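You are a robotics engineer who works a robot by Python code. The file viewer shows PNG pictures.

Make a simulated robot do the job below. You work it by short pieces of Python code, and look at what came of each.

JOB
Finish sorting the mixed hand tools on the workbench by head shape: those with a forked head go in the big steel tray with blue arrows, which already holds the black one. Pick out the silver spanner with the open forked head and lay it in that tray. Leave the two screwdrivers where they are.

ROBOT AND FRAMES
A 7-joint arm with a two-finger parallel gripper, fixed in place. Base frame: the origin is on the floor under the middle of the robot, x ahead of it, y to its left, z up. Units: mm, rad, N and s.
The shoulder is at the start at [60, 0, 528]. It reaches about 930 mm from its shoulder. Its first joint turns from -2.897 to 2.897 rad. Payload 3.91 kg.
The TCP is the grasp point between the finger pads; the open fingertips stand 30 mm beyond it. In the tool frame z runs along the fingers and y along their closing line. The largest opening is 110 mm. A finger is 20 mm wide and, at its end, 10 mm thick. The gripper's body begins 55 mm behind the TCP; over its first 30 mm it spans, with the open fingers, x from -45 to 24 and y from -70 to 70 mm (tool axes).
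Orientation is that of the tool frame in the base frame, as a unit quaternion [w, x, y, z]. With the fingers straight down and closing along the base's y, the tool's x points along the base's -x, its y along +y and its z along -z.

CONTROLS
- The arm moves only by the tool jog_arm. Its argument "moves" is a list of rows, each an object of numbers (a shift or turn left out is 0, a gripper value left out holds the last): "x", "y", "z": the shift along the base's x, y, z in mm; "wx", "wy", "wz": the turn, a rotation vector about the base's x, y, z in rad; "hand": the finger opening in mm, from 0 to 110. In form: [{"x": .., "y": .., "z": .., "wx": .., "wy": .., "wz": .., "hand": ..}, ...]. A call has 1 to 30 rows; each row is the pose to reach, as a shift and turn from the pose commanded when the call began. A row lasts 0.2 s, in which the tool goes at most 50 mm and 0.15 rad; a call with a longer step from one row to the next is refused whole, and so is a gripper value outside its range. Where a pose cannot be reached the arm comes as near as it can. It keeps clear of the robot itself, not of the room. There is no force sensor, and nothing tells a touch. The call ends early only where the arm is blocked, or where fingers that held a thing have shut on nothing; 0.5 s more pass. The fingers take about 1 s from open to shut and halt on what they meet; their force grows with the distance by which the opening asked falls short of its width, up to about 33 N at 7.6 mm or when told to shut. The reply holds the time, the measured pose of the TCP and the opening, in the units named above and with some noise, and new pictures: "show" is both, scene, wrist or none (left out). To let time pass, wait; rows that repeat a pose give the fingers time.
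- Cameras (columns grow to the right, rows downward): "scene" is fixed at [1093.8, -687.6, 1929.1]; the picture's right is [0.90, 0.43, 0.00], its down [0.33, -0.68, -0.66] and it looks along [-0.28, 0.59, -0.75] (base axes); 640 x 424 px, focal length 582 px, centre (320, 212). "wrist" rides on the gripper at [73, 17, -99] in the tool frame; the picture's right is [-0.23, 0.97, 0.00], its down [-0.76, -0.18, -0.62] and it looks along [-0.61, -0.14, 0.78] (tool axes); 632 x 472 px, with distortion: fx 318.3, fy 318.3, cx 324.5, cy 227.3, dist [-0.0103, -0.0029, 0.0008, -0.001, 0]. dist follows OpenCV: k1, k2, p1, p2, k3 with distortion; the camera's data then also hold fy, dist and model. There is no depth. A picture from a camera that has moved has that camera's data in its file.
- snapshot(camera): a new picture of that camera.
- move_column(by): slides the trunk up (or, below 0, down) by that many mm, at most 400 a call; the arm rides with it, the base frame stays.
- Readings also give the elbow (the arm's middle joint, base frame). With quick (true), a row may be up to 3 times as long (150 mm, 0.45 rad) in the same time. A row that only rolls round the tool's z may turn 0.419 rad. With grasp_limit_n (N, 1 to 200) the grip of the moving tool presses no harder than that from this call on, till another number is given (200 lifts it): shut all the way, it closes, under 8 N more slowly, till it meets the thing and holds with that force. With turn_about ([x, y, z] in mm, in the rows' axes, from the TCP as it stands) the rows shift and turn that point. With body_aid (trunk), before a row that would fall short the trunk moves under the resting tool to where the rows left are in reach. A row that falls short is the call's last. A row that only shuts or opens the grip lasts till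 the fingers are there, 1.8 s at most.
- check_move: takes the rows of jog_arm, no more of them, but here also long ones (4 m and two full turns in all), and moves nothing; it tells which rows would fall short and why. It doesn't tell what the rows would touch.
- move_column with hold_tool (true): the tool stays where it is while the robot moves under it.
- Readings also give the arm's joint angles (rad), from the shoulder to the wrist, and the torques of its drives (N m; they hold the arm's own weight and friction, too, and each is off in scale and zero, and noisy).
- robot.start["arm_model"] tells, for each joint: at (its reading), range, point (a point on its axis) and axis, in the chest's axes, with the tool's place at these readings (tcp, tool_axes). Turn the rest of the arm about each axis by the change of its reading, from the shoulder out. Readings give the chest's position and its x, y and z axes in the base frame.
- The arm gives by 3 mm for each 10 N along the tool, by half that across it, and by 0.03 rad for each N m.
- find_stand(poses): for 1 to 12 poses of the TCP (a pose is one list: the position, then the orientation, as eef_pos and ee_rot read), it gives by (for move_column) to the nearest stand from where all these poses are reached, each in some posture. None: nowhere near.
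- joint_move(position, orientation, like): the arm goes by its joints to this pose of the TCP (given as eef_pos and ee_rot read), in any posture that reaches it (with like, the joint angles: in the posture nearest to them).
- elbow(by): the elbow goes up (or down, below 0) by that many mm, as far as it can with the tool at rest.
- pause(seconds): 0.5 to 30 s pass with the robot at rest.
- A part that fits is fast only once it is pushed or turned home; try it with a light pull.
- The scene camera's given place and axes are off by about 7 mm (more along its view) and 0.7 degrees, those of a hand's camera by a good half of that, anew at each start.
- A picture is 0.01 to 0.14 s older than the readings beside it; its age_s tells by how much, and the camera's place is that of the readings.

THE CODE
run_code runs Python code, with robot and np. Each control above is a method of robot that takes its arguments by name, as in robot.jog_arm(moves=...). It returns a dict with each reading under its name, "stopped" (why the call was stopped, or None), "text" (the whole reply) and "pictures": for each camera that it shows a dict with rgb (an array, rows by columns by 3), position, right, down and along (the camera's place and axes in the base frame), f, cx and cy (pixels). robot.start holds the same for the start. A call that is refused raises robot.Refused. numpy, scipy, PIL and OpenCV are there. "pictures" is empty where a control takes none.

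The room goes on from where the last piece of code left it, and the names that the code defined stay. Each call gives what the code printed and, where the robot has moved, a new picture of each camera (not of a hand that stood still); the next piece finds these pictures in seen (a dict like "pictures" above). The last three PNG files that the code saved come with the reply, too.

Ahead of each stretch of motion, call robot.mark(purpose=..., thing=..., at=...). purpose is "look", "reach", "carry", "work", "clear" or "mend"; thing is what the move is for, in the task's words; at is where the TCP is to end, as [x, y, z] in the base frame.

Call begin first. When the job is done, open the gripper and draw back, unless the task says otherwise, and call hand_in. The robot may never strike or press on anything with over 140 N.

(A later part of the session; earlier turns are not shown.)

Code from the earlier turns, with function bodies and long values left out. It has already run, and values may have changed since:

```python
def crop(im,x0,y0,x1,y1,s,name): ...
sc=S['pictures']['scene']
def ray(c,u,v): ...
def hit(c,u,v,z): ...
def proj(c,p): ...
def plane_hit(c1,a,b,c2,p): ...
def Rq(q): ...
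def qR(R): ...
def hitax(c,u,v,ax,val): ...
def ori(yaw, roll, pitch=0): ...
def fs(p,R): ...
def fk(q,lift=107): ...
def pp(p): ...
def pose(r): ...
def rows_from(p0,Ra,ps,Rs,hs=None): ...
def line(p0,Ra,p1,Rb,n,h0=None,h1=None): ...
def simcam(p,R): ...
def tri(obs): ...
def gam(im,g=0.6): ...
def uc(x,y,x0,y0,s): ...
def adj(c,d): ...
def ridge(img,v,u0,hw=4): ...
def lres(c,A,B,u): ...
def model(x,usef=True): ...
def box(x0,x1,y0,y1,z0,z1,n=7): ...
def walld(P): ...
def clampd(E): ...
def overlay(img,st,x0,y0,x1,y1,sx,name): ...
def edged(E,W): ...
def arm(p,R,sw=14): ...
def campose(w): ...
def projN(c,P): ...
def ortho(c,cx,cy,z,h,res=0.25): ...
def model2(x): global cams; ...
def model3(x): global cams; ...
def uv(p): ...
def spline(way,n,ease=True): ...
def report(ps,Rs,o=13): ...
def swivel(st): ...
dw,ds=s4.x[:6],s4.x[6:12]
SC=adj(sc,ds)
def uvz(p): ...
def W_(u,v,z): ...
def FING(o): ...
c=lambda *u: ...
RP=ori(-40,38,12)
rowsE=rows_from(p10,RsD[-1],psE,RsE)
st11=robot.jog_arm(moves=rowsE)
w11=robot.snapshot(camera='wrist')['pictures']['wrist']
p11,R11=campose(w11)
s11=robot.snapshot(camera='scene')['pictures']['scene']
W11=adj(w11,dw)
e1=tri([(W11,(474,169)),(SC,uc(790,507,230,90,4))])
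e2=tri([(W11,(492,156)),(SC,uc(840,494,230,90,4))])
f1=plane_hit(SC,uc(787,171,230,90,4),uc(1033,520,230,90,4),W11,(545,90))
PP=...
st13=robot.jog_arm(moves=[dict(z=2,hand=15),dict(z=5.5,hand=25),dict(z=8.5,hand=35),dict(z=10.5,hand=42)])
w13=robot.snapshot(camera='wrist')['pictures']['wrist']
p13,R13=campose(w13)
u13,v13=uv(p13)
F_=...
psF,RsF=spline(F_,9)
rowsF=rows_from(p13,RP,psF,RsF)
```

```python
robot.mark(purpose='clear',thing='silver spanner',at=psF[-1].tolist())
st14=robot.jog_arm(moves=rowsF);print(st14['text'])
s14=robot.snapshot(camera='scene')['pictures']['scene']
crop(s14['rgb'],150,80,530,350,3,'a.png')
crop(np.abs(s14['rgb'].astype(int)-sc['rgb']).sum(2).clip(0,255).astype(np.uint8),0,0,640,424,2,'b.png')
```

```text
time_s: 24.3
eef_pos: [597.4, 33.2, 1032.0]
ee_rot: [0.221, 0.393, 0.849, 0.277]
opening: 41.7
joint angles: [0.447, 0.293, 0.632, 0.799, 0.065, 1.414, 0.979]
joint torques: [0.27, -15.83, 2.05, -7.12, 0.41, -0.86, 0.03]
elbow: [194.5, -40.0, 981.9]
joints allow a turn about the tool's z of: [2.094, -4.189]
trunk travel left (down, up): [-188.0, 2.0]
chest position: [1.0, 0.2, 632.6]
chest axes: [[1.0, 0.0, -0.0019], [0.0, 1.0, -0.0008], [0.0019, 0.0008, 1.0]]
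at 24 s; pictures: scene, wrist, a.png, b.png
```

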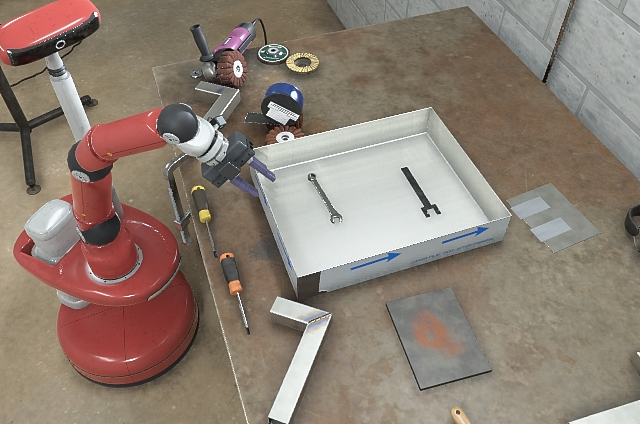

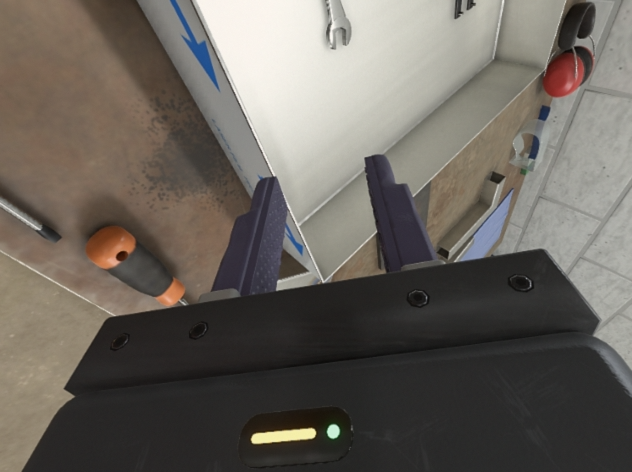

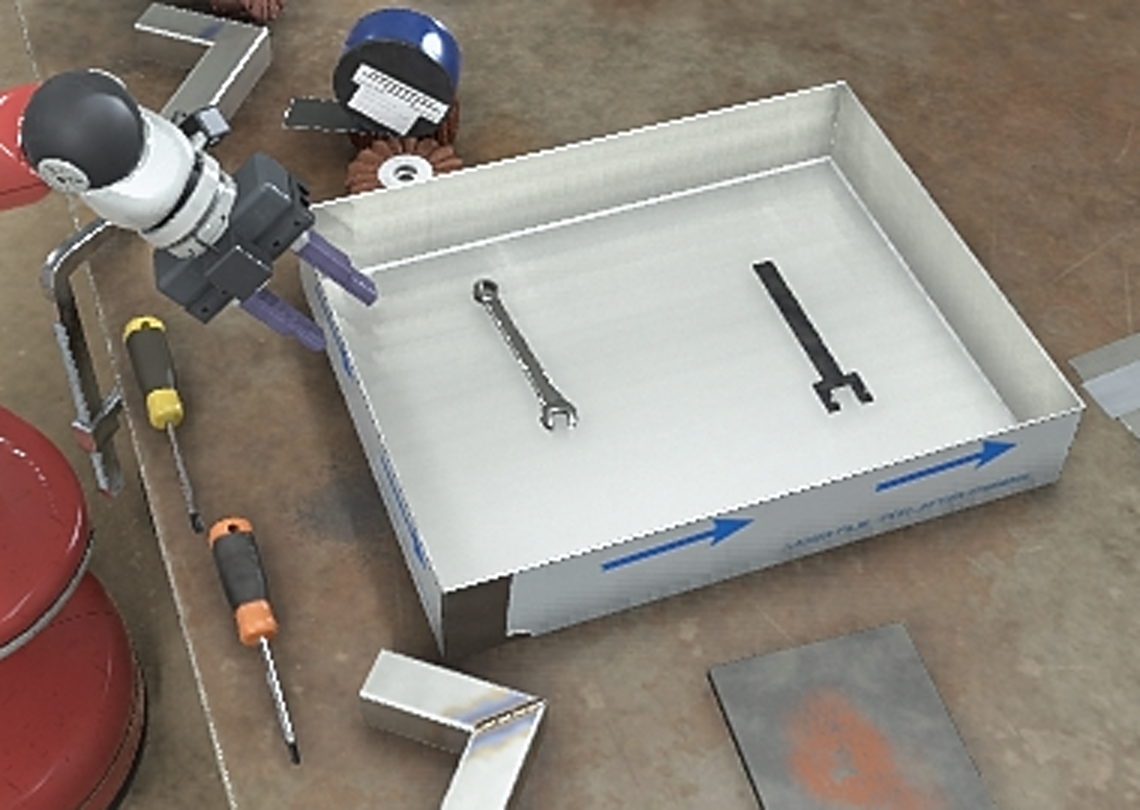

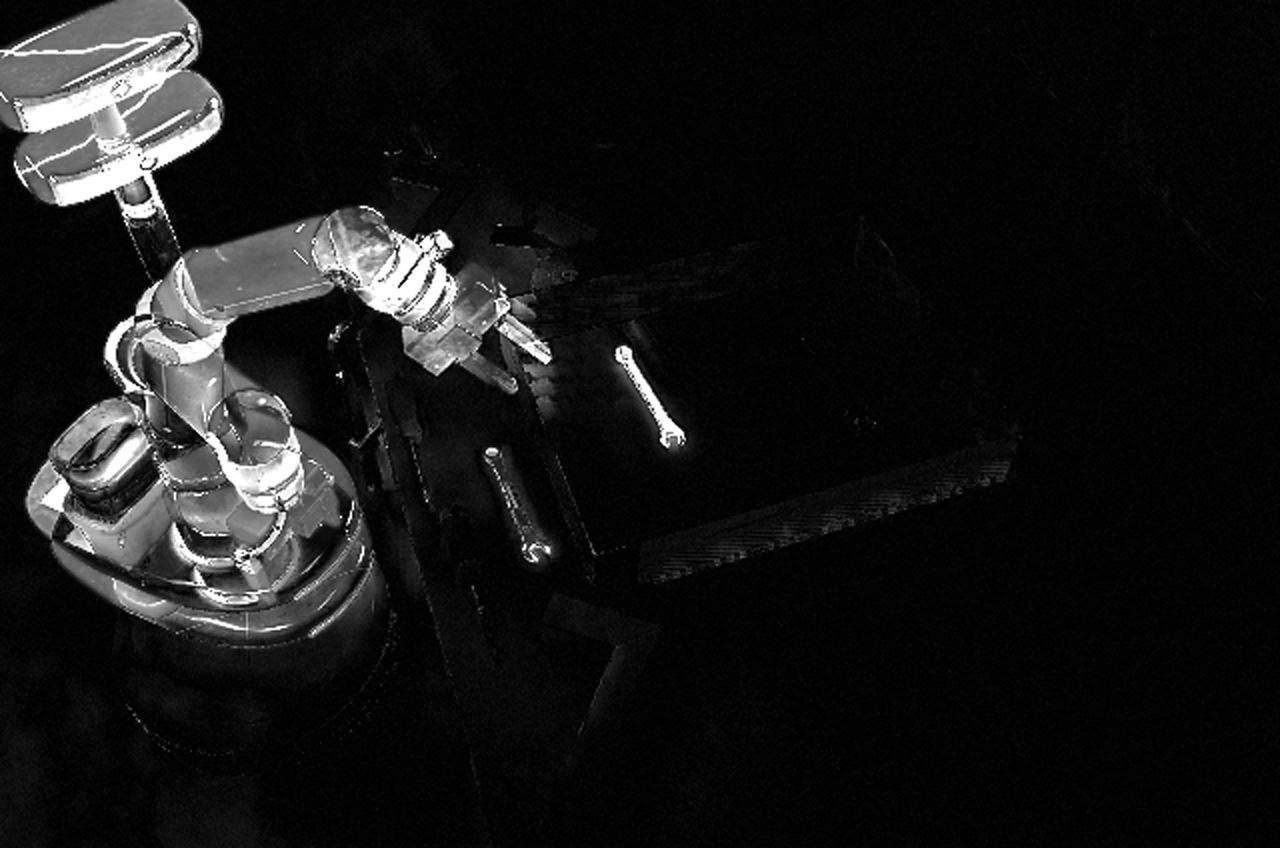

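Request:
hand_in()

```text
Handed in.
```

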